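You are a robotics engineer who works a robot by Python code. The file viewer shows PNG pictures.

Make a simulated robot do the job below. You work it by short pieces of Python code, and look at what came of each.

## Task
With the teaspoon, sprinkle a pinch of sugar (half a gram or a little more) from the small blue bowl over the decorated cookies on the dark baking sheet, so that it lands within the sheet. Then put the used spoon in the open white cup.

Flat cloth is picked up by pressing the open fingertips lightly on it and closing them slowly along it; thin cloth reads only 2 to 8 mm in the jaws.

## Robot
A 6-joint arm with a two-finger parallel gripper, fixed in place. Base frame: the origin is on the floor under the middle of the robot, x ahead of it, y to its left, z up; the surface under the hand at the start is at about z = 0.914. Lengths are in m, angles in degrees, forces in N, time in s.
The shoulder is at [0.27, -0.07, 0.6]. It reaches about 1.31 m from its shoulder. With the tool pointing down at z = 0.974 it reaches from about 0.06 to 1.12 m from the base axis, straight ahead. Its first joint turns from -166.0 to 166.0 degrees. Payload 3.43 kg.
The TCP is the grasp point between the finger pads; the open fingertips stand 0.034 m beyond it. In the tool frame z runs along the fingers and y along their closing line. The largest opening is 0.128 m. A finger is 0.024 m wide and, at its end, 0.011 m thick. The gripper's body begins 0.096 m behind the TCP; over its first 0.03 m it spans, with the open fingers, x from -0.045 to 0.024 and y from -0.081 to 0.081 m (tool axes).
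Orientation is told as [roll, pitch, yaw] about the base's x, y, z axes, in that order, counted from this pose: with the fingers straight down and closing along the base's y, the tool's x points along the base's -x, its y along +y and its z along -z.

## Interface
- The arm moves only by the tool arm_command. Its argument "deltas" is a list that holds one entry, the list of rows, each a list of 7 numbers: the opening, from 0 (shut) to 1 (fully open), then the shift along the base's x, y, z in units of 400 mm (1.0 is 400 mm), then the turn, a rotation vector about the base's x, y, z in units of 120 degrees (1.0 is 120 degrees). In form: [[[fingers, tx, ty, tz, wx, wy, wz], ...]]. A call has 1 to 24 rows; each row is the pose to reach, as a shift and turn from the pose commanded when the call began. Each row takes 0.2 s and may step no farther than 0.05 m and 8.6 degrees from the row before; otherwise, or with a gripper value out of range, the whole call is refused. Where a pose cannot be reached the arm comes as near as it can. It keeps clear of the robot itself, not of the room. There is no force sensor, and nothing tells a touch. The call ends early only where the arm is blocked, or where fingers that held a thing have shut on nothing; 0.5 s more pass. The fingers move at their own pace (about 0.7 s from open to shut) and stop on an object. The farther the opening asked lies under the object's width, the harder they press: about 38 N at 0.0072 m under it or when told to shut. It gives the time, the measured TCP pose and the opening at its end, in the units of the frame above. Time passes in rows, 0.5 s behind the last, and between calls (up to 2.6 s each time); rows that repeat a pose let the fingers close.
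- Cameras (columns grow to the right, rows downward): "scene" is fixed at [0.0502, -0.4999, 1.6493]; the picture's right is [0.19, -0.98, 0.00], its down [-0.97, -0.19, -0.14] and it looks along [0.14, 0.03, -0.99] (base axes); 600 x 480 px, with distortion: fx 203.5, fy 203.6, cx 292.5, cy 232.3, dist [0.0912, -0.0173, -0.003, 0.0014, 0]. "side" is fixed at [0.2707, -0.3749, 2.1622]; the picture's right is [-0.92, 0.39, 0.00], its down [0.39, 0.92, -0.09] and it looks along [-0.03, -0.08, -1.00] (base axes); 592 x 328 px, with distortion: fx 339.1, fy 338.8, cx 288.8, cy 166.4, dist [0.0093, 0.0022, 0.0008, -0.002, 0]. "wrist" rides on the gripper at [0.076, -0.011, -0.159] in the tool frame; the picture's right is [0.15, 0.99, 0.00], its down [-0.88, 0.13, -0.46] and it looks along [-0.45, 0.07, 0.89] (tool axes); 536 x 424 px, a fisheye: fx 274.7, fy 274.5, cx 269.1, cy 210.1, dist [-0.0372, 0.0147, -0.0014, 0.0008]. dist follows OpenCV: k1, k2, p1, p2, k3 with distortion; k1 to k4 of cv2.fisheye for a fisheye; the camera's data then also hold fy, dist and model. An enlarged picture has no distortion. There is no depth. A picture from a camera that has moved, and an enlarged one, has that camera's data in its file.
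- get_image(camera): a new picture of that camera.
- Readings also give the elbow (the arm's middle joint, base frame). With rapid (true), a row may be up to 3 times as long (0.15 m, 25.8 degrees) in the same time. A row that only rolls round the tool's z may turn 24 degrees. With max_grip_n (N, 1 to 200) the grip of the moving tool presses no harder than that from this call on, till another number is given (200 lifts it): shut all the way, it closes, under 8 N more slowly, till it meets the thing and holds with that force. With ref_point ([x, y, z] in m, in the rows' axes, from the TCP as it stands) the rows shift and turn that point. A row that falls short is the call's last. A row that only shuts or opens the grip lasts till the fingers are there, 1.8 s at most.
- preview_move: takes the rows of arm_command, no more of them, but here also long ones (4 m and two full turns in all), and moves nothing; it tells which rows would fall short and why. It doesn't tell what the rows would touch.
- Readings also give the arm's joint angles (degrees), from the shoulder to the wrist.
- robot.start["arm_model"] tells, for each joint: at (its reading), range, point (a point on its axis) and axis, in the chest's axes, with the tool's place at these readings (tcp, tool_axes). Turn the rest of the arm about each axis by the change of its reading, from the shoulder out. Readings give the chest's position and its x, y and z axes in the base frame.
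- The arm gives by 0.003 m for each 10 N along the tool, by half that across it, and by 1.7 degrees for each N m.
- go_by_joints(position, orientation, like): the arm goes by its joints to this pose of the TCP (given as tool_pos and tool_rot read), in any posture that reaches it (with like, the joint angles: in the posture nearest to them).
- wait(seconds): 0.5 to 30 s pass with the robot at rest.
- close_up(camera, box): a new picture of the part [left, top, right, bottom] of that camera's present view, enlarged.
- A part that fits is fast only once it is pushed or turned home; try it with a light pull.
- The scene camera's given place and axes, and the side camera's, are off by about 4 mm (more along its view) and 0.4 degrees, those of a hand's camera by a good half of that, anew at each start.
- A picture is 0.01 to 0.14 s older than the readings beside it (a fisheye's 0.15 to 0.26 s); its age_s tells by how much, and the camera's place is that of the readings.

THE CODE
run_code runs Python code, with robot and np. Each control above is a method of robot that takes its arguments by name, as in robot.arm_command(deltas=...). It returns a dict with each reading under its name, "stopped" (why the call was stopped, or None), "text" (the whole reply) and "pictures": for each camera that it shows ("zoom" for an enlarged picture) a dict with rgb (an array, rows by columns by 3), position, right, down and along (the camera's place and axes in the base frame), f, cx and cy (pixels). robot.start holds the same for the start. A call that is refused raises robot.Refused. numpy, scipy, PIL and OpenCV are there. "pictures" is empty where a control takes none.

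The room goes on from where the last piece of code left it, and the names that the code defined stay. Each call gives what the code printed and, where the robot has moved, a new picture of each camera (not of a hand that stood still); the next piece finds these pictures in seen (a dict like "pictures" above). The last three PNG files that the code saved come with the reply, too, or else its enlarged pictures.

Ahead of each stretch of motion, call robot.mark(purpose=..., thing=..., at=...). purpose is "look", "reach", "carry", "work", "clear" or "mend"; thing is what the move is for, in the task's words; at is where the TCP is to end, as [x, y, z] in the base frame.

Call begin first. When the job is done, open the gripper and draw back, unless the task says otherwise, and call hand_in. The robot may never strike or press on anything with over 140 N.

Request:
begin()

```text
The code runs in /workdir/runs/start0.
clock: 0.0
tool_pos: [0.6569, -0.1518, 0.9277]
tool_rot: [0.0, 0.0, 0.0]
finger_gap: 0.1278
joint angles: [11.8, -14.1, 0.0, 107.8, 0.0, 86.3, -11.8]
elbow: [0.1794, -0.0482, 1.1661]
chest position: [0.2705, -0.0006, 0.5979]
chest axes: [[1.0, 0.0, -0.0013], [0.0, 1.0, 0.0008], [0.0013, -0.0008, 1.0]]
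at 0 s; pictures: scene, wrist, side
```

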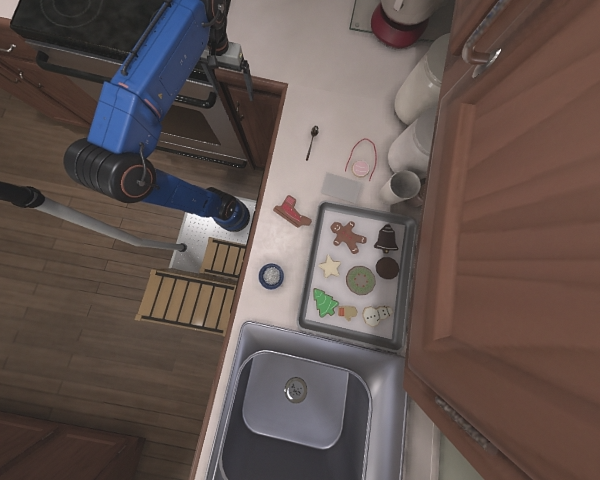

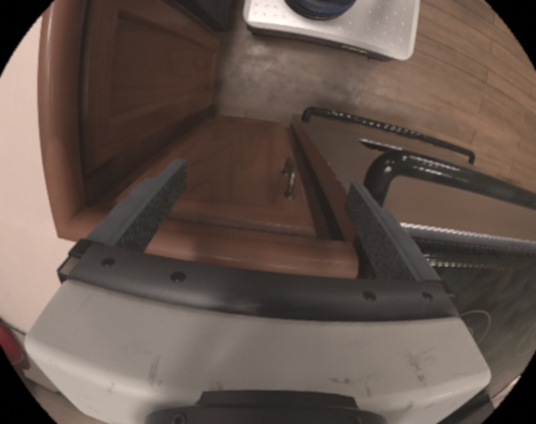

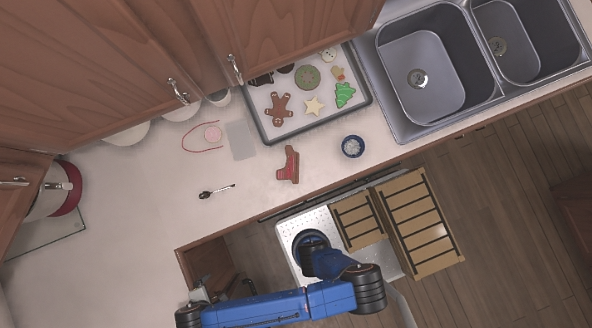

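```python
import numpy as np, cv2
from PIL import Image
print(robot.start.keys())
print(robot.start['arm_model'])
for k,v in robot.start['pictures'].items():
    print(k, {a:b for a,b in v.items() if a!='rgb'})
def cu(cam, box, name):
    r=robot.close_up(camera=cam, box=box)
    p=r['pictures']['zoom']
    Image.fromarray(p['rgb']).save(name+'.png')
    print(name, p['rgb'].shape, {a:b for a,b in p.items() if a!='rgb'})
    return p
A=cu('scene',[230,100,450,360],'a')
B=cu('side',[150,30,400,230],'b')
```

```text
dict_keys(['stopped', 'text', 'clock', 'tool_pos', 'tool_rot', 'finger_gap', 'joint angles', 'elbow', 'chest position', 'chest axes', 'pictures', 'arm_model'])
{'at': [11.79, -14.11, 0.0, 107.76, -0.03, 86.29, -11.79], 'range': [[-164.0, 164.0], [-84.0, 118.0], [0.0, 0.0], [2.0, 147.0], [-164.0, 164.0], [-115.0, 115.0], [-172.0, 172.0]], 'point': [[-0.0005, -0.0696, -0.1634], [-0.0008, -0.0695, 0.0016], [-0.0419, -0.0608, 0.1681], [-0.0954, -0.0495, 0.5675], [0.0598, -0.0818, 0.6026], [0.3837, -0.1494, 0.582], [0.3839, -0.1495, 0.512]], 'axis': [[0.0013, -0.0008, -1.0], [0.2043, 0.9789, -0.0005], [0.0, 0.0, 0.0], [0.2043, 0.9789, -0.0005], [0.977, -0.2039, -0.0623], [0.2043, 0.9789, -0.001], [0.0022, -0.0015, -1.0]], 'slides': [False, False, False, False, False, False, False], 'tcp': [0.3843, -0.1498, 0.331], 'tool_axes': [[-1.0, 0.0, -0.0022], [0.0, 1.0, -0.0015], [0.0022, -0.0015, -1.0]]}
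scene {'position': array([ 0.0502, -0.4999,  1.6493]), 'right': array([ 0.1923, -0.9813,  0.    ]), 'down': array([-0.9713, -0.1903, -0.143 ]), 'along': array([ 0.1403,  0.0275, -0.9897]), 'f': 203.5, 'cx': 292.5, 'cy': 232.3, 'fy': 203.6, 'dist': array([ 0.0912, -0.0173, -0.003 ,  0.0014,  0.    ]), 'model': 'radial', 'age_s': 0.041}
wrist {'position': array([ 0.5797, -0.1632,  1.0853]), 'right': array([-0.1467,  0.9892,  0.0011]), 'down': array([0.881 , 0.1302, 0.455 ]), 'along': array([ 0.4498,  0.0677, -0.8905]), 'f': 274.7, 'cx': 269.1, 'cy': 210.1, 'fy': 274.5, 'dist': array([-0.0372,  0.0147, -0.0014,  0.0008]), 'model': 'fisheye', 'age_s': 0.181}
side {'position': array([ 0.2707, -0.3749,  2.1622]), 'right': array([-0.9222,  0.3866,  0.    ]), 'down': array([ 0.3852,  0.9187, -0.0869]), 'along': array([-0.0336, -0.0802, -0.9962]), 'f': 339.1, 'cx': 288.8, 'cy': 166.4, 'fy': 338.8, 'dist': array([ 0.0093,  0.0022,  0.0008, -0.002 ,  0.    ]), 'model': 'radial', 'age_s': 0.046}
a (479, 600, 3) {'position': array([ 0.0502, -0.4999,  1.6493]), 'right': array([ 0.1923, -0.9813,  0.    ]), 'down': array([-0.9713, -0.1903, -0.143 ]), 'along': array([ 0.1403,  0.0275, -0.9897]), 'f': 388.6, 'cx': 215.6, 'cy': 242.1, 'age_s': 0.041}
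b (328, 592, 3) {'position': array([ 0.2707, -0.3749,  2.1622]), 'right': array([-0.9222,  0.3866,  0.    ]), 'down': array([ 0.3852,  0.9187, -0.0869]), 'along': array([-0.0336, -0.0802, -0.9962]), 'f': 556.2, 'cx': 317.9, 'cy': 223.8, 'age_s': 0.046}
at 0 s; pictures: a.png, b.png
```

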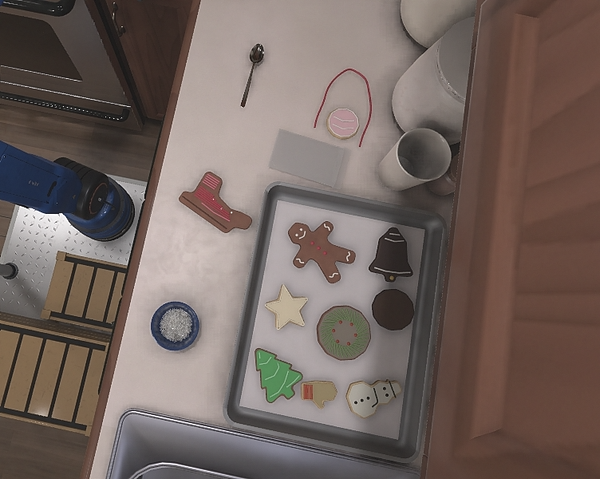

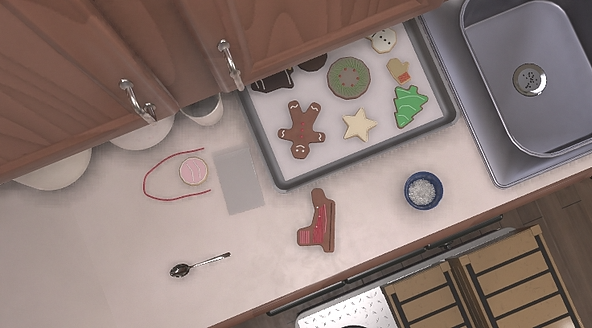

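```python
S1=cu('scene',[288,118,338,168],'s1')
S2=cu('side',[190,172,245,208],'s2')
B1=cu('scene',[246,254,296,298],'b1')
```

```text
s1 (479, 600, 3) {'position': array([ 0.0502, -0.4999,  1.6493]), 'right': array([ 0.1923, -0.9813,  0.    ]), 'down': array([-0.9713, -0.1903, -0.143 ]), 'along': array([ 0.1403,  0.0275, -0.9897]), 'f': 2043.0, 'cx': 97.6, 'cy': 1113.1, 'age_s': 0.041}
s2 (328, 592, 3) {'position': array([ 0.2707, -0.3749,  2.1622]), 'right': array([-0.9222,  0.3866,  0.    ]), 'down': array([ 0.3852,  0.9187, -0.0869]), 'along': array([-0.0336, -0.0802, -0.9962]), 'f': 3088.6, 'cx': 944.0, 'cy': -50.8, 'age_s': 0.046}
b1 (479, 600, 3) {'position': array([ 0.0502, -0.4999,  1.6493]), 'right': array([ 0.1923, -0.9813,  0.    ]), 'down': array([-0.9713, -0.1903, -0.143 ]), 'along': array([ 0.1403,  0.0275, -0.9897]), 'f': 2233.6, 'cx': 534.6, 'cy': -237.8, 'age_s': 0.041}
at 0 s; pictures: s1.png, s2.png, b1.png
```

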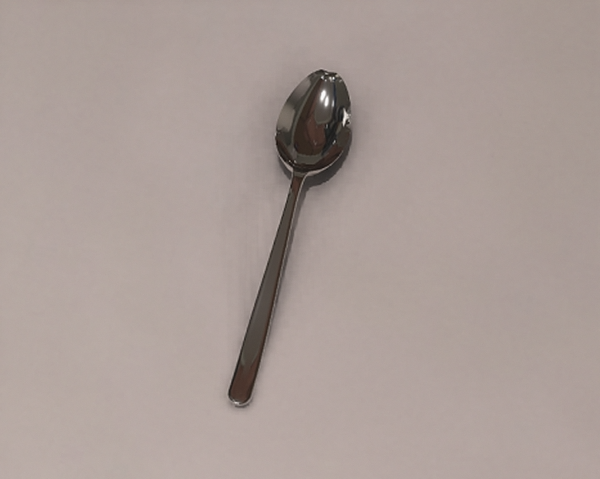

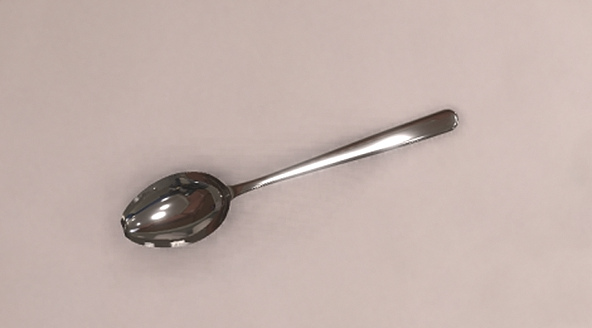

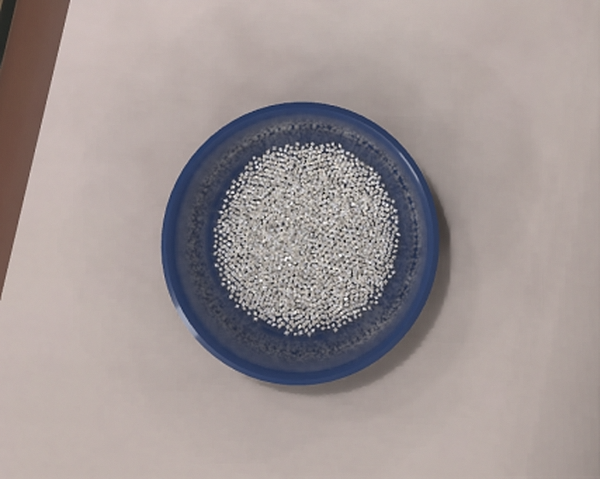

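```python
B2=cu('side',[328,130,378,164],'b2')
C1=cu('scene',[370,160,440,216],'c1')
C2=cu('side',[185,70,255,120],'c2')
```

```text
b2 (328, 592, 3) {'position': array([ 0.2707, -0.3749,  2.1622]), 'right': array([-0.9222,  0.3866,  0.    ]), 'down': array([ 0.3852,  0.9187, -0.0869]), 'along': array([-0.0336, -0.0802, -0.9962]), 'f': 3269.4, 'cx': -324.0, 'cy': 351.3, 'age_s': 0.046}
c1 (479, 600, 3) {'position': array([ 0.0502, -0.4999,  1.6493]), 'right': array([ 0.1923, -0.9813,  0.    ]), 'down': array([-0.9713, -0.1903, -0.143 ]), 'along': array([ 0.1403,  0.0275, -0.9897]), 'f': 1771.8, 'cx': -643.8, 'cy': 612.3, 'age_s': 0.041}
c2 (328, 592, 3) {'position': array([ 0.2707, -0.3749,  2.1622]), 'right': array([-0.9222,  0.3866,  0.    ]), 'down': array([ 0.3852,  0.9187, -0.0869]), 'along': array([-0.0336, -0.0802, -0.9962]), 'f': 2223.0, 'cx': 745.7, 'cy': 632.3, 'age_s': 0.046}
at 0 s; pictures: b2.png, c1.png, c2.png
```

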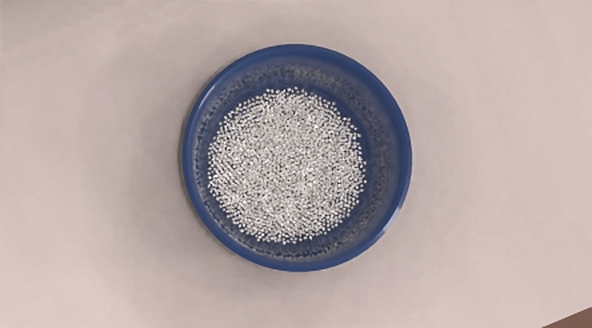

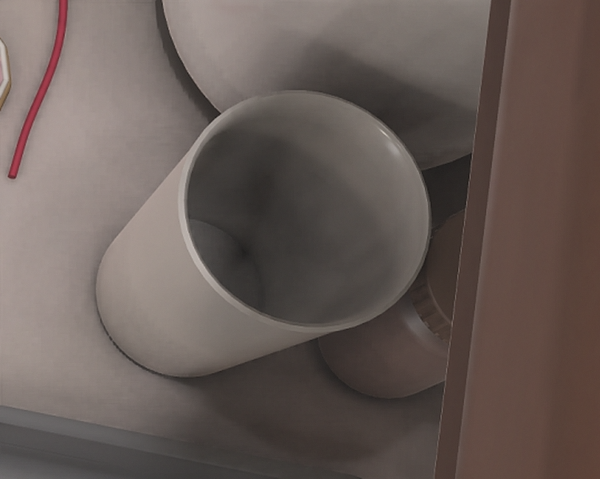

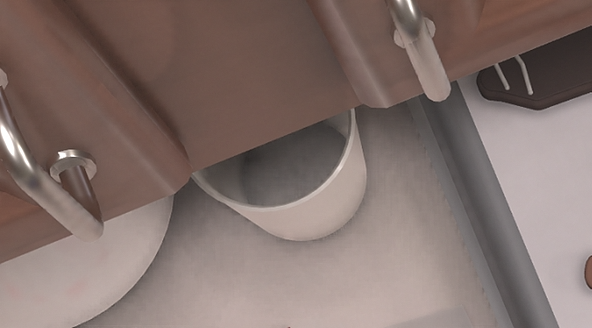

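```python
np.set_printoptions(precision=4,suppress=True,linewidth=150)
def ray(p,u,v):
    if 'dist' in p and p.get('model'):
        K=np.array([[p['f'],0,p['cx']],[0,p.get('fy',p['f']),p['cy']],[0,0,1.]])
        pt=np.array([[[u,v]]],float)
        if p['model']=='fisheye': x,y=cv2.fisheye.undistortPoints(pt,K,np.array(p['dist'],float))[0,0]
        else: x,y=cv2.undistortPoints(pt,K,np.array(p['dist'],float))[0,0]
    else:
        x=(u-p['cx'])/p['f']; y=(v-p['cy'])/p['f']
    d=x*np.array(p['right'])+y*np.array(p['down'])+np.array(p['along'])
    return np.array(p['position']), d/np.linalg.norm(d)
def onz(p,u,v,z):
    o,d=ray(p,u,v); return o+d*(z-o[2])/d[2]
def tri(*obs):
    A=np.zeros((3,3));b=np.zeros(3);R=[]
    for p,u,v in obs:
        o,d=ray(p,u,v);M=np.eye(3)-np.outer(d,d);A+=M;b+=M@o;R.append((o,M))
    X=np.linalg.solve(A,b)
    return X,[round(float(np.linalg.norm(M@(X-o))),4) for o,M in R]
def proj(p,X):
    X=np.atleast_2d(np.array(X,float))-np.array(p['position'])
    c=np.stack([X@np.array(p['right']),X@np.array(p['down']),X@np.array(p['along'])],1)
    K=np.array([[p['f'],0,p['cx']],[0,p.get('fy',p['f']),p['cy']],[0,0,1.]])
    if p.get('model')=='fisheye':
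        return cv2.fisheye.projectPoints(c[None],np.zeros(3),np.zeros(3),K,np.array(p['dist'],float))[0][0]
    if p.get('model'):
        return cv2.projectPoints(c,np.zeros(3),np.zeros(3),K,np.array(p['dist'],float))[0][:,0]
    return c[:,:2]/c[:,2:]*p['f']+[p['cx'],p['cy']]
print('spoon tip',tri((S1,328,71),(S2,122,226)), onz(S1,328,71,.92),onz(S2,122,226,.92))
print('spoon end',tri((S1,238,407),(S2,459,118)), onz(S1,238,407,.917),onz(S2,459,118,.917))
print('neck',tri((S1,299,176),(S2,231,191)),onz(S1,299,176,.92),onz(S2,231,191,.92))
print('bowl rim',tri((B1,300,243),(B2,298,157)))
print('sugar',tri((B1,307,238),(B2,287,166)))
for z in (.914,.93,.95,.96):
    print(z,onz(B1,300,243,z),onz(B2,298,157,z),np.linalg.norm(onz(B1,162,243,z)-onz(B1,439,243,z)),np.linalg.norm(onz(B2,184,157,z)-onz(B2,412,157,z)))
print('star',tri((A,286,307),(B,359,125)))
print('pink',tri((A,343,123),(B,193,171)))
print('string',tri((A,316,127),(B,210,190)),tri((A,361,146),(B,206,149)))
print('sheet',tri((A,271,185),(B,281,190)),tri((A,227,420),(B,455,121)))
for uv in [(268,182),(446,216),(416,463),(224,423)]: print(onz(A,*uv,.93))
```

```text
spoon tip (array([ 0.5735, -0.4941,  0.9222]), [0.0054, 0.0054]) [ 0.5732 -0.4888  0.92  ] [ 0.5755 -0.4996  0.92  ]
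spoon end (array([ 0.4343, -0.4838,  0.914 ]), [0.0044, 0.0044]) [ 0.4312 -0.4798  0.917 ] [ 0.4352 -0.4877  0.917 ]
neck (array([ 0.5284, -0.4906,  0.9214]), [0.0051, 0.0051]) [ 0.5275 -0.4857  0.92  ] [ 0.5301 -0.4957  0.92  ]
bowl rim (array([-0.0045, -0.4448,  0.9964]), [0.0031, 0.0031])
sugar (array([-0.0046, -0.4446,  0.9743]), [0.0032, 0.0032])
0.914 [-0.0139 -0.4353  0.914 ] [-0.0214 -0.452   0.914 ] 0.08935486756243091 0.0878299656170906
0.93 [-0.0125 -0.4367  0.93  ] [-0.0177 -0.4511  0.93  ] 0.08741052119904333 0.08670412084071392
0.95 [-0.0108 -0.4385  0.95  ] [-0.013  -0.4498  0.95  ] 0.08498008824480885 0.08529681487024303
0.96 [-0.0099 -0.4394  0.96  ] [-0.0107 -0.4492  0.96  ] 0.08376487176769162 0.08459316188500755
star (array([ 0.0605, -0.6313,  0.9581]), [0.0073, 0.0073])
pink (array([ 0.4443, -0.6914,  0.9071]), [0.0062, 0.0062])
string (array([ 0.4243, -0.6371,  0.9091]), [0.0046, 0.0046]) (array([ 0.3974, -0.7276,  0.9175]), [0.0031, 0.0031])
sheet (array([ 0.2744, -0.5661,  0.9547]), [0.0059, 0.0059]) (array([-0.137 , -0.5597,  0.9722]), [0.0053, 0.0053])
[ 0.2854 -0.5559  0.93  ]
[ 0.2847 -0.8973  0.93  ]
[-0.1598 -0.894   0.93  ]
[-0.1593 -0.5559  0.93  ]
at 0 s; pictures: none, as the robot has not moved
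```

```python
from scipy.optimize import least_squares
from scipy.spatial.transform import Rotation as Rot
# cabinet lower edge
def yz(p,u,v):
    o,d=ray(p,u,v); return o[1:],d[1:]/-d[2]
for p,uv in [(A,(474,20)),(A,(421,470)),(B,(244,83)),(B,(420,16)),(B,(5,181)),(B,(172,115))]:
    o,d=yz(p,*uv); print(uv,[(z,round(o[0]+d[0]*(o[1]-z),3)) for z in (1.3,1.35,1.4,1.45)])
# cup
rim=[(290,90),(350,102),(400,140),(428,195),(425,255),(385,310),(320,333),(255,318),(205,275),(180,215),(190,155),(230,108)]
base=[(97,290),(103,325),(130,358),(175,377),(105,255)]
def circ(P):
    P=np.array(P)[:,:2];A_=np.c_[2*P,np.ones(len(P))];s=np.linalg.lstsq(A_,(P**2).sum(1),rcond=None)[0]
    r=np.sqrt(s[2]+s[0]**2+s[1]**2);return s[:2],r,np.std(np.linalg.norm(P-s[:2],axis=1))
print('base',circ([onz(C1,*q,.916) for q in base]))
for z in (1.0,1.01,1.02,1.03,1.04): print(z,circ([onz(C1,*q,z) for q in rim]), circ([onz(C2,*q,z) for q in [(193,177),(225,201),(265,211),(310,199),(340,170),(355,135),(355,110)]]))
G1=cu('scene',[195,20,275,110],'g1')
G2=cu('side',[160,265,260,328],'g2')
B3=cu('scene',[260,266,284,286],'b3')
```

```text
(474, 20) [(1.3, np.float64(-0.699)), (1.35, np.float64(-0.67)), (1.4, np.float64(-0.642)), (1.45, np.float64(-0.613))]
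(421, 470) [(1.3, np.float64(-0.696)), (1.35, np.float64(-0.668)), (1.4, np.float64(-0.64)), (1.45, np.float64(-0.612))]
(244, 83) [(1.3, np.float64(-0.697)), (1.35, np.float64(-0.678)), (1.4, np.float64(-0.66)), (1.45, np.float64(-0.641))]
(420, 16) [(1.3, np.float64(-0.69)), (1.35, np.float64(-0.672)), (1.4, np.float64(-0.654)), (1.45, np.float64(-0.635))]
(5, 181) [(1.3, np.float64(-0.696)), (1.35, np.float64(-0.677)), (1.4, np.float64(-0.659)), (1.45, np.float64(-0.64))]
(172, 115) [(1.3, np.float64(-0.693)), (1.35, np.float64(-0.675)), (1.4, np.float64(-0.656)), (1.45, np.float64(-0.638))]
base (array([ 0.3568, -0.8004]), np.float64(0.036148305432390254), np.float64(0.00020699574337487798))
1.0 (array([ 0.3649, -0.8084]), np.float64(0.04815819389534371), np.float64(0.00030526465378163313)) (array([ 0.3626, -0.8207]), np.float64(0.048322722369416926), np.float64(0.0002762249822070101))
1.01 (array([ 0.36  , -0.8036]), np.float64(0.04741649985721022), np.float64(0.00030056321140089473)) (array([ 0.3618, -0.8169]), np.float64(0.04790693573743012), np.float64(0.0002738482399749888))
1.02 (array([ 0.3552, -0.7989]), np.float64(0.046674805819097706), np.float64(0.0002958617690201294)) (array([ 0.361, -0.813]), np.float64(0.04749114910543496), np.float64(0.0002714714977429441))
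1.03 (array([ 0.3503, -0.7941]), np.float64(0.04593311178097938), np.float64(0.00029116032663940286)) (array([ 0.3602, -0.8092]), np.float64(0.04707536247346422), np.float64(0.00026909475551091516))
1.04 (array([ 0.3455, -0.7893]), np.float64(0.0451914177428439), np.float64(0.000286458884258647)) (array([ 0.3594, -0.8054]), np.float64(0.0466595758414686), np.float64(0.00026671801327888774))
g1 (479, 600, 3) {'position': array([ 0.0502, -0.4999,  1.6493]), 'right': array([ 0.1923, -0.9813,  0.    ]), 'down': array([-0.9713, -0.1903, -0.143 ]), 'along': array([ 0.1403,  0.0275, -0.9897]), 'f': 1215.2, 'cx': 627.7, 'cy': 1174.2, 'age_s': 0.041}
g2 (328, 592, 3) {'position': array([ 0.2707, -0.3749,  2.1622]), 'right': array([-0.9222,  0.3866,  0.    ]), 'down': array([ 0.3852,  0.9187, -0.0869]), 'along': array([-0.0336, -0.0802, -0.9962]), 'f': 1768.4, 'cx': 704.4, 'cy': -512.3, 'age_s': 0.046}
b3 (479, 600, 3) {'position': array([ 0.0502, -0.4999,  1.6493]), 'right': array([ 0.1923, -0.9813,  0.    ]), 'down': array([-0.9713, -0.1903, -0.143 ]), 'along': array([ 0.1403,  0.0275, -0.9897]), 'f': 3383.1, 'cx': 639.5, 'cy': -484.6, 'age_s': 0.041}
at 0 s; pictures: g1.png, g2.png, b3.png
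```

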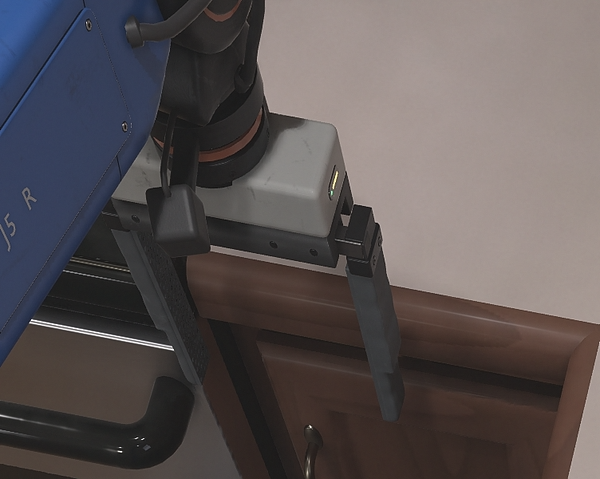

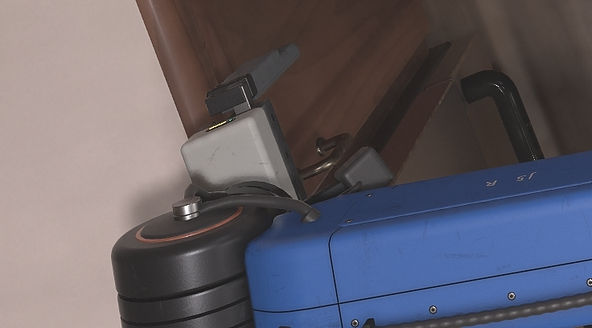

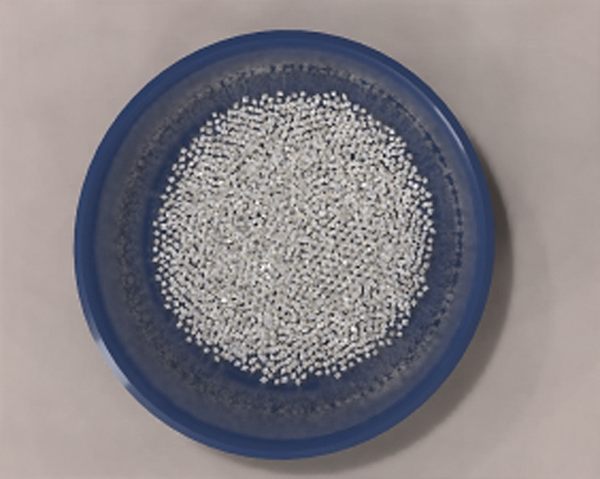

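```python
W0=robot.start['pictures']['wrist']
F1=cu('wrist',[110,145,210,225],'f1')
F2=cu('wrist',[325,170,425,250],'f2')
F3=cu('scene',[232,70,268,108],'f3')
```

```text
f1 (536, 536, 3) {'position': array([ 0.5797, -0.1632,  1.0853]), 'right': array([-0.1467,  0.9892,  0.0011]), 'down': array([0.881 , 0.1302, 0.455 ]), 'along': array([ 0.4498,  0.0677, -0.8905]), 'f': 1163.3, 'cx': 790.9, 'cy': 393.7, 'age_s': 0.181}
f2 (536, 536, 3) {'position': array([ 0.5797, -0.1632,  1.0853]), 'right': array([-0.1467,  0.9892,  0.0011]), 'down': array([0.881 , 0.1302, 0.455 ]), 'along': array([ 0.4498,  0.0677, -0.8905]), 'f': 1203.6, 'cx': -249.0, 'cy': 268.4, 'age_s': 0.181}
f3 (479, 600, 3) {'position': array([ 0.0502, -0.4999,  1.6493]), 'right': array([ 0.1923, -0.9813,  0.    ]), 'down': array([-0.9713, -0.1903, -0.143 ]), 'along': array([ 0.1403,  0.0275, -0.9897]), 'f': 2825.5, 'cx': 867.7, 'cy': 2136.6, 'age_s': 0.041}
at 0 s; pictures: f1.png, f2.png, f3.png
```

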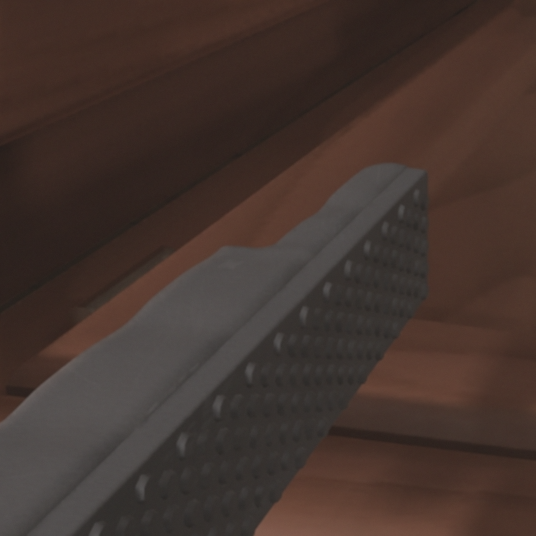

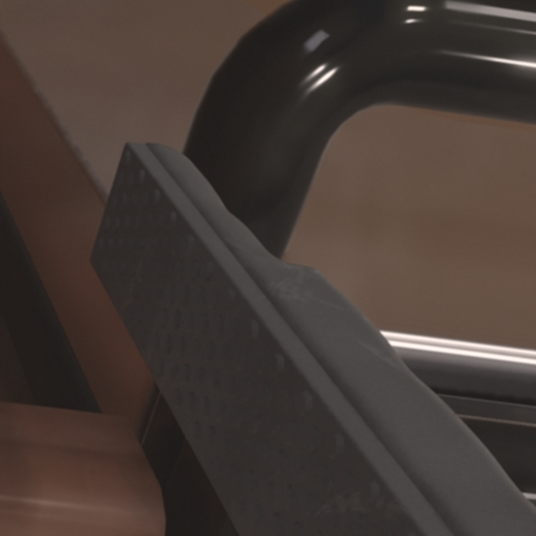

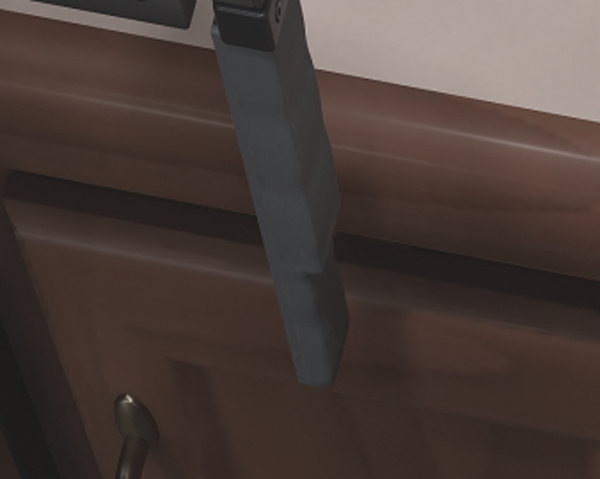

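```python
R0=np.diag([-1.,1,-1])
def Rrpy(rpy): return Rot.from_euler('xyz',rpy,degrees=True).as_matrix()@R0
def rpyR(R): return Rot.from_matrix(R@R0).as_euler('xyz',degrees=True)
def Rax(ax,deg):
    ax={'x':[1,0,0],'y':[0,1,0],'z':[0,0,1]}[ax] if isinstance(ax,str) else ax
    ax=np.array(ax,float); return Rot.from_rotvec(ax/np.linalg.norm(ax)*np.radians(deg)).as_matrix()
AM=robot.start['arm_model']; CP=np.array(robot.start['chest position']); CA=np.array(robot.start['chest axes']).T
def fk(q):
    T=np.eye(4);pts=[]
    for i in range(7):
        p=np.array(AM['point'][i]);a=np.array(AM['axis'][i])
        pts.append(CP+CA@(T[:3,:3]@p+T[:3,3]))
        if np.linalg.norm(a)<.5: continue
        R=Rax(a,q[i]-AM['at'][i]);M=np.eye(4);M[:3,:3]=R;M[:3,3]=p-R@p;T=T@M
    return CP+CA@(T[:3,:3]@np.array(AM['tcp'])+T[:3,3]), CA@T[:3,:3]@np.array(AM['tool_axes']).T, np.array(pts)
def ik(p,R,q0):
    idx=[0,1,3,4,5,6]
    def f(x):
        q=np.zeros(7);q[idx]=x;a,b,_=fk(q)
        return np.r_[a-p,.3*Rot.from_matrix(b@R.T).as_rotvec()]
    s=least_squares(f,np.array(q0,float)[idx]);q=np.zeros(7);q[idx]=s.x
    return q,np.linalg.norm(s.fun)
print(fk(AM['at']))
cmd={'p':np.array(robot.start['tool_pos']),'R':Rrpy(robot.start['tool_rot']),'g':1.0}
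# wrist camera in tool frame
Rc0=np.stack([W0['right'],W0['down'],W0['along']],1)
camR=cmd['R'].T@Rc0; camp=cmd['R'].T@(W0['position']-cmd['p']); print(camp,camR)
def wristcam(p,R):
    c={k:v for k,v in W0.items() if k!='rgb'};M=R@camR
    c.update(position=p+R@camp,right=M[:,0],down=M[:,1],along=M[:,2]);return c
T2B=lambda X:cmd['p']+np.atleast_2d(X)@cmd['R'].T
print(proj(F1,T2B([[.012,-.0639,.034],[-.012,-.0639,.034]])),proj(F2,T2B([[.012,.0639,.034],[-.012,.0639,.034]])))
print(proj(F3,T2B([[.012,-.0639,.034],[.012,-.075,.034],[-.012,-.075,.034]])))
print('corner',onz(robot.start['pictures']['scene'],288,83,.914),onz(robot.start['pictures']['side'],175,250,.914),onz(W0,57,236,.914))
bowl=np.array([-.011,-.444,.94])
for p,yaw,pit in [((.6,-.27,1.03),-45,5),((.58,-.30,1.04),-60,8),((.56,-.33,1.05),-75,10),((.54,-.36,1.05),-90,12),((.5,-.4,1.05),-120,15),((.47,-.43,1.04),-140,20),((.44,-.485,1.0),-184,30)]:
    R=Rax('y',-pit)@Rax('z',yaw)@R0;c=wristcam(np.array(p),R)
    print(p,yaw,proj(c,[[.574,-.494,.92],[.433,-.484,.917],bowl,[.357,-.805,1.0]]).round().tolist(),ik(np.array(p),R,[60,-20,0,110,0,85,0])[0].round())
```

```text
(array([ 0.6552, -0.1507,  0.9283]), array([[-1.    , -0.    ,  0.0009],
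       [ 0.    ,  1.    , -0.0007],
       [-0.0009, -0.0007, -1.    ]]), array([[ 0.2698, -0.0701,  0.4344],
       [ 0.2697, -0.0701,  0.5994],
       [ 0.2288, -0.0615,  0.766 ],
       [ 0.1758, -0.0506,  1.1655],
       [ 0.3311, -0.0829,  1.2004],
       [ 0.655 , -0.1505,  1.1793],
       [ 0.6551, -0.1505,  1.1093]]))
[ 0.0772 -0.0114 -0.1576] [[ 0.1467 -0.881  -0.4498]
 [ 0.9892  0.1302  0.0677]
 [-0.0011 -0.455   0.8905]]
[[425.3789 177.0698]
 [424.6555 307.0745]] [[130.8508 151.3959]
 [ 92.2194 275.1544]]
[[313.6761 373.2005]
 [350.1672 379.6745]
 [367.7214 308.4862]]
corner [ 0.7251 -0.3493  0.914 ] [ 0.7236 -0.3547  0.914 ] [ 0.7243 -0.35    0.914 ]
(0.6, -0.27, 1.03) -45 [[117.0, 242.0], [49.0, 163.0], [-69.0, -35.0], [-43.0, 266.0]] [ 33. -15.   0.  97.   3.  94.  12.]
(0.58, -0.3, 1.04) -60 [[165.0, 260.0], [79.0, 202.0], [-94.0, 54.0], [9.0, 327.0]] [ 40. -16.   0.  96.   5.  94.  21.]
(0.56, -0.33, 1.05) -75 [[214.0, 262.0], [115.0, 227.0], [-91.0, 136.0], [70.0, 370.0]] [ 47. -16.   0.  95.   7.  94.  29.]
(0.54, -0.36, 1.05) -90 [[259.0, 253.0], [150.0, 243.0], [-75.0, 211.0], [135.0, 401.0]] [ 53. -15.   0.  95.  10.  93.  38.]
(0.5, -0.4, 1.05) -120 [[325.0, 208.0], [218.0, 251.0], [-0.0, 335.0], [274.0, 420.0]] [ 63. -15.   0.  95.  13.  93.  58.]
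(0.47, -0.43, 1.04) -140 [[340.0, 159.0], [250.0, 239.0], [58.0, 404.0], [367.0, 406.0]] [ 72. -14.   0.  97.  19.  91.  69.]
(0.44, -0.485, 1.0) -184 [[283.0, 84.0], [264.0, 219.0], [220.0, 510.0], [540.0, 299.0]] [ 84. -11.   0. 101.  30.  87. 100.]
at 0 s; pictures: none, as the robot has not moved
```

```python
def rows_of(poses):
    out=[]
    for g,p,R in poses:
        out.append([float(g)]+((np.array(p)-cmd['p'])/.4).tolist()+(Rot.from_matrix(R@cmd['R'].T).as_rotvec(degrees=True)/120).tolist())
    return [out]
def steps(poses):
    P=[(cmd['g'],cmd['p'],cmd['R'])]+list(poses)
    return max(np.linalg.norm(a[1]-b[1]) for a,b in zip(P,P[1:])),max(np.degrees(Rot.from_matrix(a[2]@b[2].T).magnitude()) for a,b in zip(P,P[1:]))
last={}
def run(poses,**kw):
    global last
    print('max step',steps(poses),len(poses))
    r=robot.arm_command(deltas=rows_of(poses),**kw)
    print(r['text'])
    if not r['stopped']: cmd.update(g=poses[-1][0],p=np.array(poses[-1][1]),R=poses[-1][2])
    else: print('STOPPED',r['stopped'])
    print('cmd',cmd['p'],rpyR(cmd['R']))
    last=r;return r
def ease(t,a=.3):
    t=min(max(t,0),1);v=1/(1-a)
    return v*t*t/(2*a) if t<a else (1-v*(1-t)**2/(2*a) if t>1-a else v*(t-a/2))
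def slerp(Ra,Rb,s): return Rot.from_rotvec(Rot.from_matrix(Rb@Ra.T).as_rotvec()*s).as_matrix()@Ra
def bez(P,s):
    P=[np.array(x,float) for x in P]
    while len(P)>1: P=[a*(1-s)+b*s for a,b in zip(P,P[1:])]
    return P[0]
def seg(p,R,n,g=None,via=(),a=.3):
    g=cmd['g'] if g is None else g
    return [(cmd['g']+(g-cmd['g'])*ease(i/n,a),bez([cmd['p'],*via,p],ease(i/n,a)),slerp(cmd['R'],R,ease(i/n,a))) for i in range(1,n+1)]
p1=np.array([.515,-.39,1.01]);R1=Rax('y',-8)@Rax('z',-95)@R0
print(proj(wristcam(p1,R1),[[.574,-.494,.92],[.433,-.484,.917]]))
P=seg(p1,R1,15,via=[(.63,-.18,1.02)],a=.22)
print(robot.preview_move(deltas=rows_of(P))['text'])
robot.mark(purpose='reach',thing='teaspoon',at=[.455,-.486,.951])
r=run(P)
```

```text
[[303.2702 252.1857]
 [178.2094 246.1513]]
every row is in reach
max step (np.float64(0.03498717092410799), np.float64(8.141497707737633)) 15
clock: 3.5
tool_pos: [0.5156, -0.3896, 1.0069]
tool_rot: [8.0, 0.6, -94.8]
finger_gap: 0.1278
joint angles: [56.8, -14.5, 0.0, 98.8, 6.7, 91.1, 38.5]
elbow: [0.2173, 0.012, 1.1658]
joints allow a turn about the tool's z of: [130.0, -210.0]
chest position: [0.2704, -0.0007, 0.5979]
chest axes: [[1.0, 0.0, -0.0012], [0.0, 1.0, 0.0011], [0.0012, -0.0011, 1.0]]
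cmd [ 0.515 -0.39   1.01 ] [  7.9699   0.695  -94.9516]
at 4 s; pictures: scene, wrist, side
```

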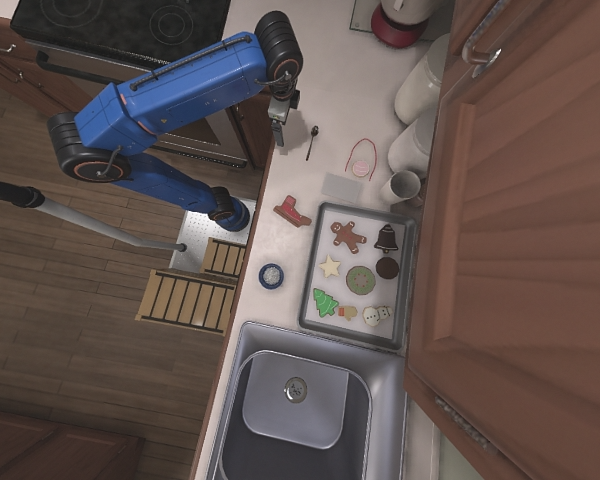

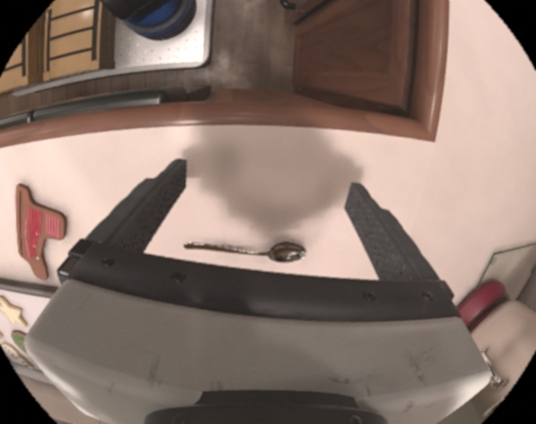

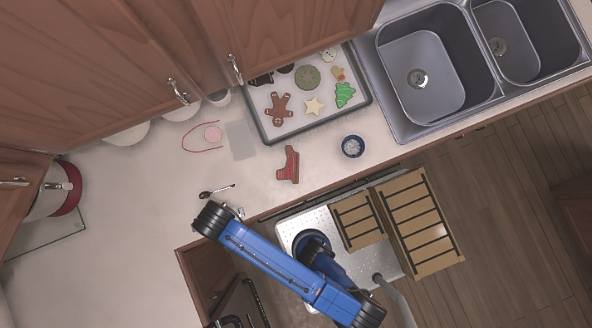

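```python
W1=seen['wrist'];r1=last
print({a:b for a,b in W1.items() if a!='rgb'})
print(fk(last['joint angles'])[0],rpyR(fk(last['joint angles'])[1]))
Rm=Rrpy(last['tool_rot']);print(Rm.T@(W1['position']-np.array(last['tool_pos'])))
V1=cu('wrist',[175,215,315,285],'v1')
V1b=cu('wrist',[255,225,315,280],'v1b')
V1c=cu('wrist',[178,220,258,275],'v1c')
```

```text
{'position': array([ 0.487 , -0.313 ,  1.1648]), 'right': array([0.9886, 0.0596, 0.1383]), 'down': array([-0.0108, -0.888 ,  0.4598]), 'along': array([ 0.1502, -0.4561, -0.8772]), 'f': 274.7, 'cx': 269.1, 'cy': 210.1, 'fy': 274.5, 'dist': array([-0.0372,  0.0147, -0.0014,  0.0008]), 'model': 'fisheye', 'age_s': 0.181}
[ 0.5138 -0.3895  1.0095] [  8.0982   0.5414 -94.8658]
[ 0.0756 -0.0127 -0.1604]
v1 (536, 536, 3) {'position': array([ 0.487 , -0.313 ,  1.1648]), 'right': array([0.9886, 0.0596, 0.1383]), 'down': array([-0.0108, -0.888 ,  0.4598]), 'along': array([ 0.1502, -0.4561, -0.8772]), 'f': 987.3, 'cx': 364.1, 'cy': 113.8, 'age_s': 0.181}
v1b (536, 536, 3) {'position': array([ 0.487 , -0.313 ,  1.1648]), 'right': array([0.9886, 0.0596, 0.1383]), 'down': array([-0.0108, -0.888 ,  0.4598]), 'along': array([ 0.1502, -0.4561, -0.8772]), 'f': 1999.5, 'cx': 147.6, 'cy': -50.4, 'age_s': 0.181}
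v1c (536, 536, 3) {'position': array([ 0.487 , -0.313 ,  1.1648]), 'right': array([0.9886, 0.0596, 0.1383]), 'down': array([-0.0108, -0.888 ,  0.4598]), 'along': array([ 0.1502, -0.4561, -0.8772]), 'f': 1712.5, 'cx': 605.3, 'cy': 20.9, 'age_s': 0.181}
at 4 s; pictures: v1.png, v1b.png, v1c.png
```

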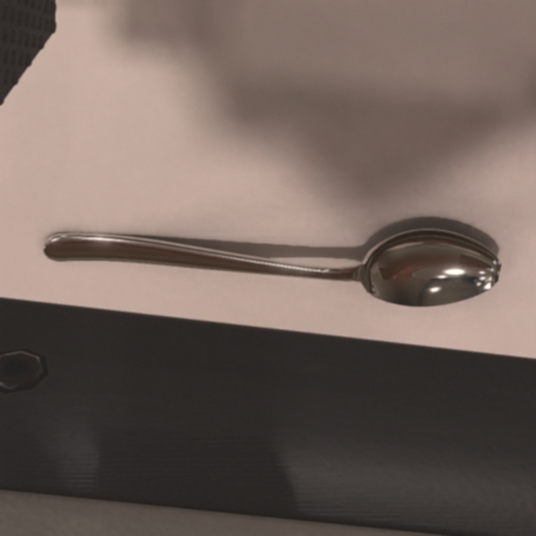

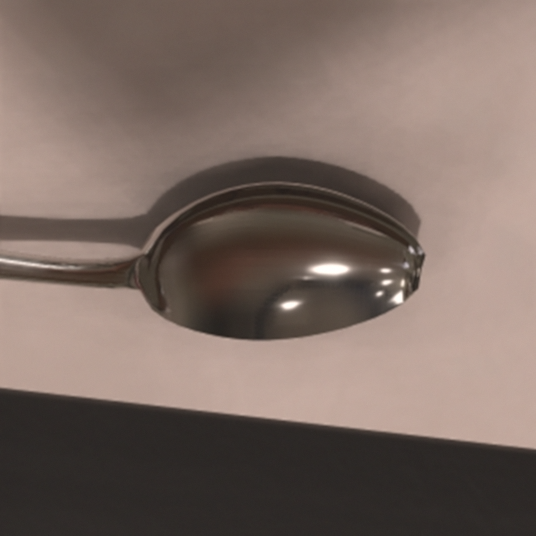

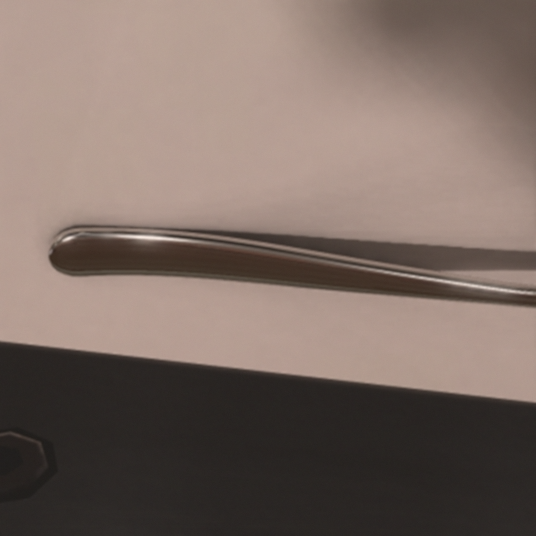

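```python
camp=np.array([.076,-.011,-.159])
def tcp_from_cam(W):
    R=np.stack([W['right'],W['down'],W['along']],1)@camR.T
    U,_,Vt=np.linalg.svd(R);R=U@Vt
    return W['position']-R@camp,R
for W in (W0,W1): p,R=tcp_from_cam(W);print(p,rpyR(R))
print('end',onz(V1c,49,254,.9155),tri((V1c,49,254),(S1,238,407)),tri((V1c,49,254),(S2,459,118)))
print('tip',onz(V1b,423,268,.922),tri((V1b,423,268),(S1,328,71)),tri((V1b,423,268),(S2,122,226)))
print('neck',onz(V1b,135,274,.922))
print('corner',onz(W1,436,141,.914))
V1d=cu('wrist',[405,115,465,165],'v1d')
V1e=cu('wrist',[5,175,85,290],'v1e')
G3=cu('scene',[258,95,308,155],'g3')
```

```text
[ 0.6557 -0.1522  0.9263] [ 0.  0. -0.]
[ 0.5131 -0.39    1.0081] [  7.8897   0.5632 -94.9907]
end [ 0.437  -0.486   0.9155] (array([ 0.4348, -0.4822,  0.916 ]), [0.0037, 0.0037]) (array([ 0.4361, -0.4883,  0.9119]), [0.0002, 0.0002])
tip [ 0.575  -0.4953  0.922 ] (array([ 0.571 , -0.4898,  0.9269]), [0.0024, 0.0024]) (array([ 0.5769, -0.4999,  0.9158]), [0.0004, 0.0004])
neck [ 0.53   -0.4945  0.922 ]
corner [ 0.7261 -0.3528  0.914 ]
v1d (536, 536, 3) {'position': array([ 0.487 , -0.313 ,  1.1648]), 'right': array([0.9886, 0.0596, 0.1383]), 'down': array([-0.0108, -0.888 ,  0.4598]), 'along': array([ 0.1502, -0.4561, -0.8772]), 'f': 1378.6, 'cx': -759.9, 'cy': 708.9, 'age_s': 0.181}
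v1e (536, 536, 3) {'position': array([ 0.487 , -0.313 ,  1.1648]), 'right': array([0.9886, 0.0596, 0.1383]), 'down': array([-0.0108, -0.888 ,  0.4598]), 'along': array([ 0.1502, -0.4561, -0.8772]), 'f': 688.8, 'cx': 1094.4, 'cy': 171.6, 'age_s': 0.181}
g3 (479, 600, 3) {'position': array([ 0.0502, -0.4999,  1.6493]), 'right': array([ 0.1923, -0.9813,  0.    ]), 'down': array([-0.9713, -0.1903, -0.143 ]), 'along': array([ 0.1403,  0.0275, -0.9897]), 'f': 1740.2, 'cx': 380.3, 'cy': 1127.5, 'age_s': 0.041}
at 4 s; pictures: v1d.png, v1e.png, g3.png
```

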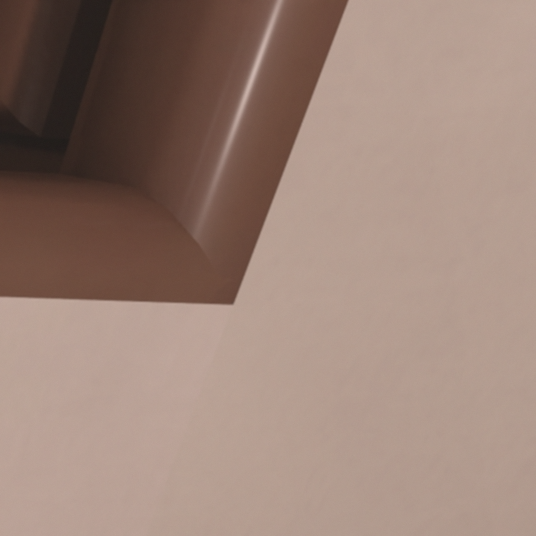

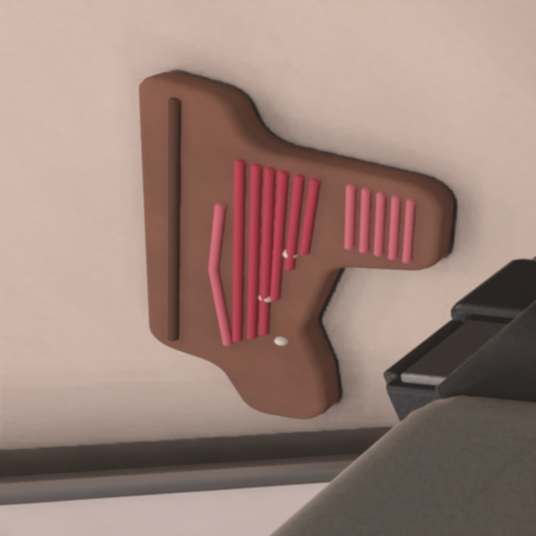

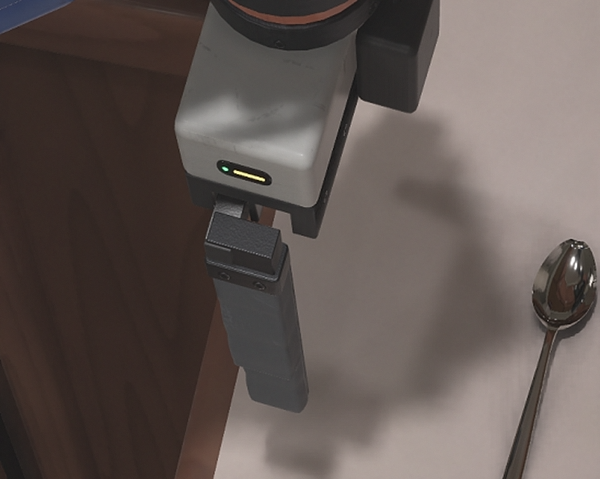

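```python
cmd['p']=cmd['p']+np.array([-.0013,-.0002,-.0015])
HEAD=-4.1;AL=13.
Rg=Rax('z',HEAD)@Rax('y',-AL)@Rax('z',-180)@R0
u=Rax('z',HEAD)@np.array([1.,0,0])
end=np.array([.436,-.486,.914])
corner=end+u*.024
pg=corner-Rg@np.array([-.012,0,.034]);print(pg)
p2=pg+[0,0,.028]
P=seg(p2,Rg,14,g=.3,via=[p2+[0,.005,.03]],a=.22)
print(robot.preview_move(deltas=rows_of(P))['text'])
robot.mark(purpose='reach',thing='teaspoon',at=pg.tolist())
r=run(P)
```

```text
[ 0.464  -0.488   0.9498]
every row is in reach
max step (np.float64(0.015986964926956487), np.float64(8.16377631048264)) 14
clock: 7.4
tool_pos: [0.464, -0.486, 0.9807]
tool_rot: [-0.3, 13.0, 176.0]
finger_gap: 0.04
joint angles: [71.7, -9.7, 0.0, 98.5, 12.2, 86.5, 111.9]
elbow: [0.2541, -0.0208, 1.1723]
joints allow a turn about the tool's z of: [60.0, -280.0]
chest position: [0.2704, -0.0009, 0.5979]
chest axes: [[1.0, 0.0, -0.0012], [0.0, 1.0, 0.0013], [0.0012, -0.0013, 1.0]]
cmd [ 0.464  -0.488   0.9778] [  0.   13.  175.9]
at 7 s; pictures: scene, wrist, side
```

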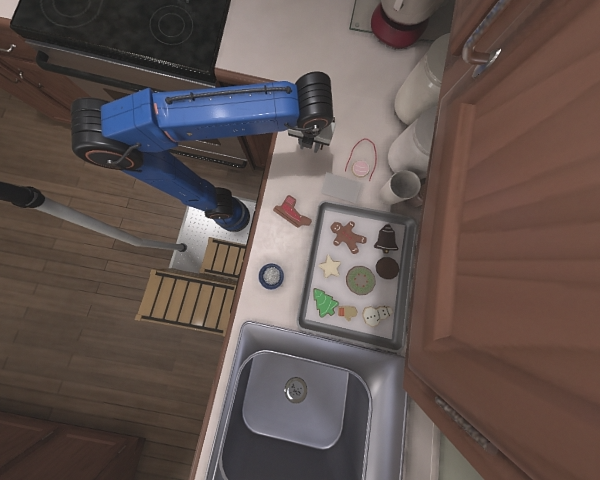

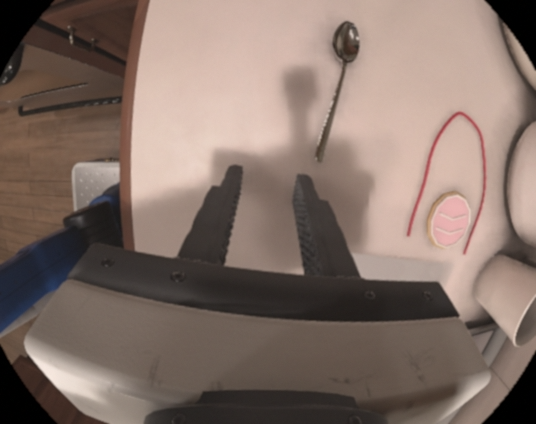

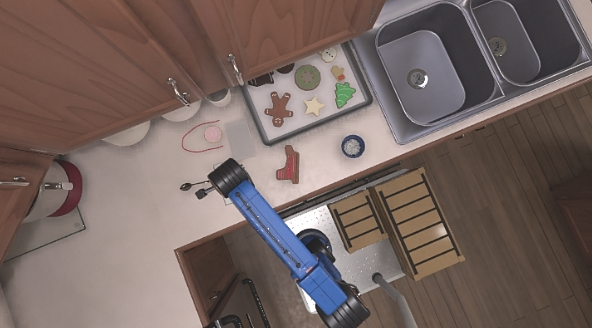

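```python
W2=seen['wrist']
p,R=tcp_from_cam(W2);print(p,rpyR(R),fk(last['joint angles'])[0])
V2=cu('wrist',[270,10,410,175],'v2')
S3=cu('side',[168,160,238,208],'s3')
G4=cu('scene',[285,95,355,165],'g4')
print(onz(W2,318,161,.9155),onz(W2,348,21,.922))
print('corner',tri((W0,57,236),(V1d,234,304)))
```

```text
[ 0.4632 -0.4858  0.9805] [ -0.3187  12.9081 176.1242] [ 0.4629 -0.4853  0.9818]
v2 (536, 536, 3) {'position': array([ 0.5023, -0.4783,  1.1525]), 'right': array([ 0.0768, -0.9966,  0.0285]), 'down': array([-0.9669, -0.0675,  0.2459]), 'along': array([-0.2432, -0.0464, -0.9689]), 'f': 579.8, 'cx': 52.0, 'cy': 610.3, 'age_s': 0.184}
s3 (328, 592, 3) {'position': array([ 0.2707, -0.3749,  2.1622]), 'right': array([-0.9222,  0.3866,  0.    ]), 'down': array([ 0.3852,  0.9187, -0.0869]), 'along': array([-0.0336, -0.0802, -0.9962]), 'f': 2319.1, 'cx': 881.0, 'cy': 43.7, 'age_s': 0.049}
g4 (479, 600, 3) {'position': array([ 0.0502, -0.4999,  1.6493]), 'right': array([ 0.1923, -0.9813,  0.    ]), 'down': array([-0.9713, -0.1903, -0.143 ]), 'along': array([ 0.1403,  0.0275, -0.9897]), 'f': 1475.2, 'cx': 105.1, 'cy': 955.7, 'age_s': 0.044}
[ 0.4901 -0.529   0.9155] [ 0.6263 -0.5473  0.922 ]
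corner (array([ 0.729 , -0.3556,  0.9092]), [0.0005, 0.0005])
at 7 s; pictures: v2.png, s3.png, g4.png
```

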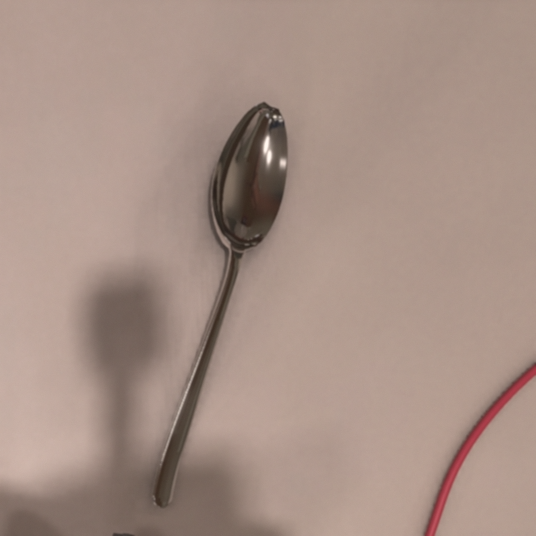

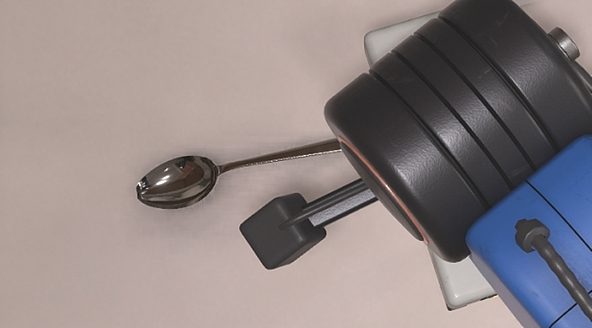

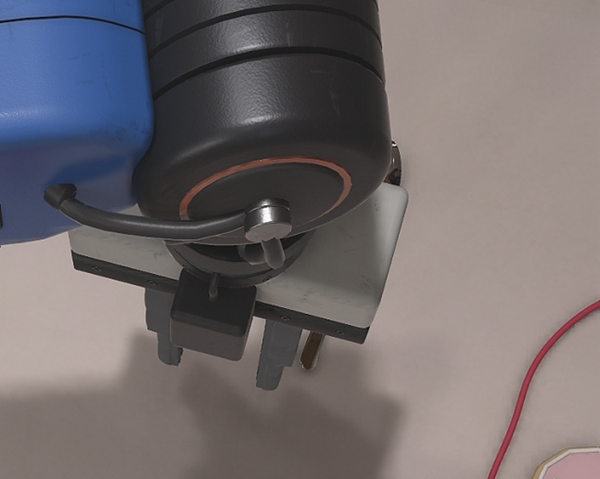

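```python
r=robot.wait(seconds=1.0);print(r['text'])
V2b=cu('wrist',[270,10,410,175],'v2b')
S3b=cu('side',[168,160,238,208],'s3b')
W2b=robot.get_image(camera='wrist')['pictures']['wrist']
p,R=tcp_from_cam(W2b);print(p,rpyR(R),fk(r['joint angles'])[0])
V2c=cu('wrist',[395,100,505,265],'v2c')
```

```text
clock: 8.4
tool_pos: [0.464, -0.4861, 0.9806]
tool_rot: [-0.3, 13.0, 176.0]
finger_gap: 0.04
joint angles: [71.7, -9.7, 0.0, 98.5, 12.2, 86.5, 111.9]
elbow: [0.2541, -0.0208, 1.1723]
chest position: [0.2704, -0.0009, 0.5979]
chest axes: [[1.0, 0.0, -0.0012], [0.0, 1.0, 0.0013], [0.0012, -0.0013, 1.0]]
v2b (536, 536, 3) {'position': array([ 0.5023, -0.4785,  1.1524]), 'right': array([ 0.0769, -0.9966,  0.0282]), 'down': array([-0.9669, -0.0677,  0.2459]), 'along': array([-0.2432, -0.0462, -0.9689]), 'f': 579.8, 'cx': 52.0, 'cy': 610.3, 'age_s': 0.184}
s3b (328, 592, 3) {'position': array([ 0.2707, -0.3749,  2.1622]), 'right': array([-0.9222,  0.3866,  0.    ]), 'down': array([ 0.3852,  0.9187, -0.0869]), 'along': array([-0.0336, -0.0802, -0.9962]), 'f': 2319.1, 'cx': 881.0, 'cy': 43.7, 'age_s': 0.048}
[ 0.4632 -0.4859  0.9804] [ -0.3345  12.9063 176.1276] [ 0.4629 -0.4853  0.9818]
v2c (536, 536, 3) {'position': array([ 0.5023, -0.4785,  1.1524]), 'right': array([ 0.0769, -0.9966,  0.0282]), 'down': array([-0.9669, -0.0677,  0.2459]), 'along': array([-0.2432, -0.0462, -0.9689]), 'f': 593.8, 'cx': -272.7, 'cy': 366.0, 'age_s': 0.184}
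at 8 s; pictures: scene, wrist, side, v2b.png, s3b.png, v2c.png
```

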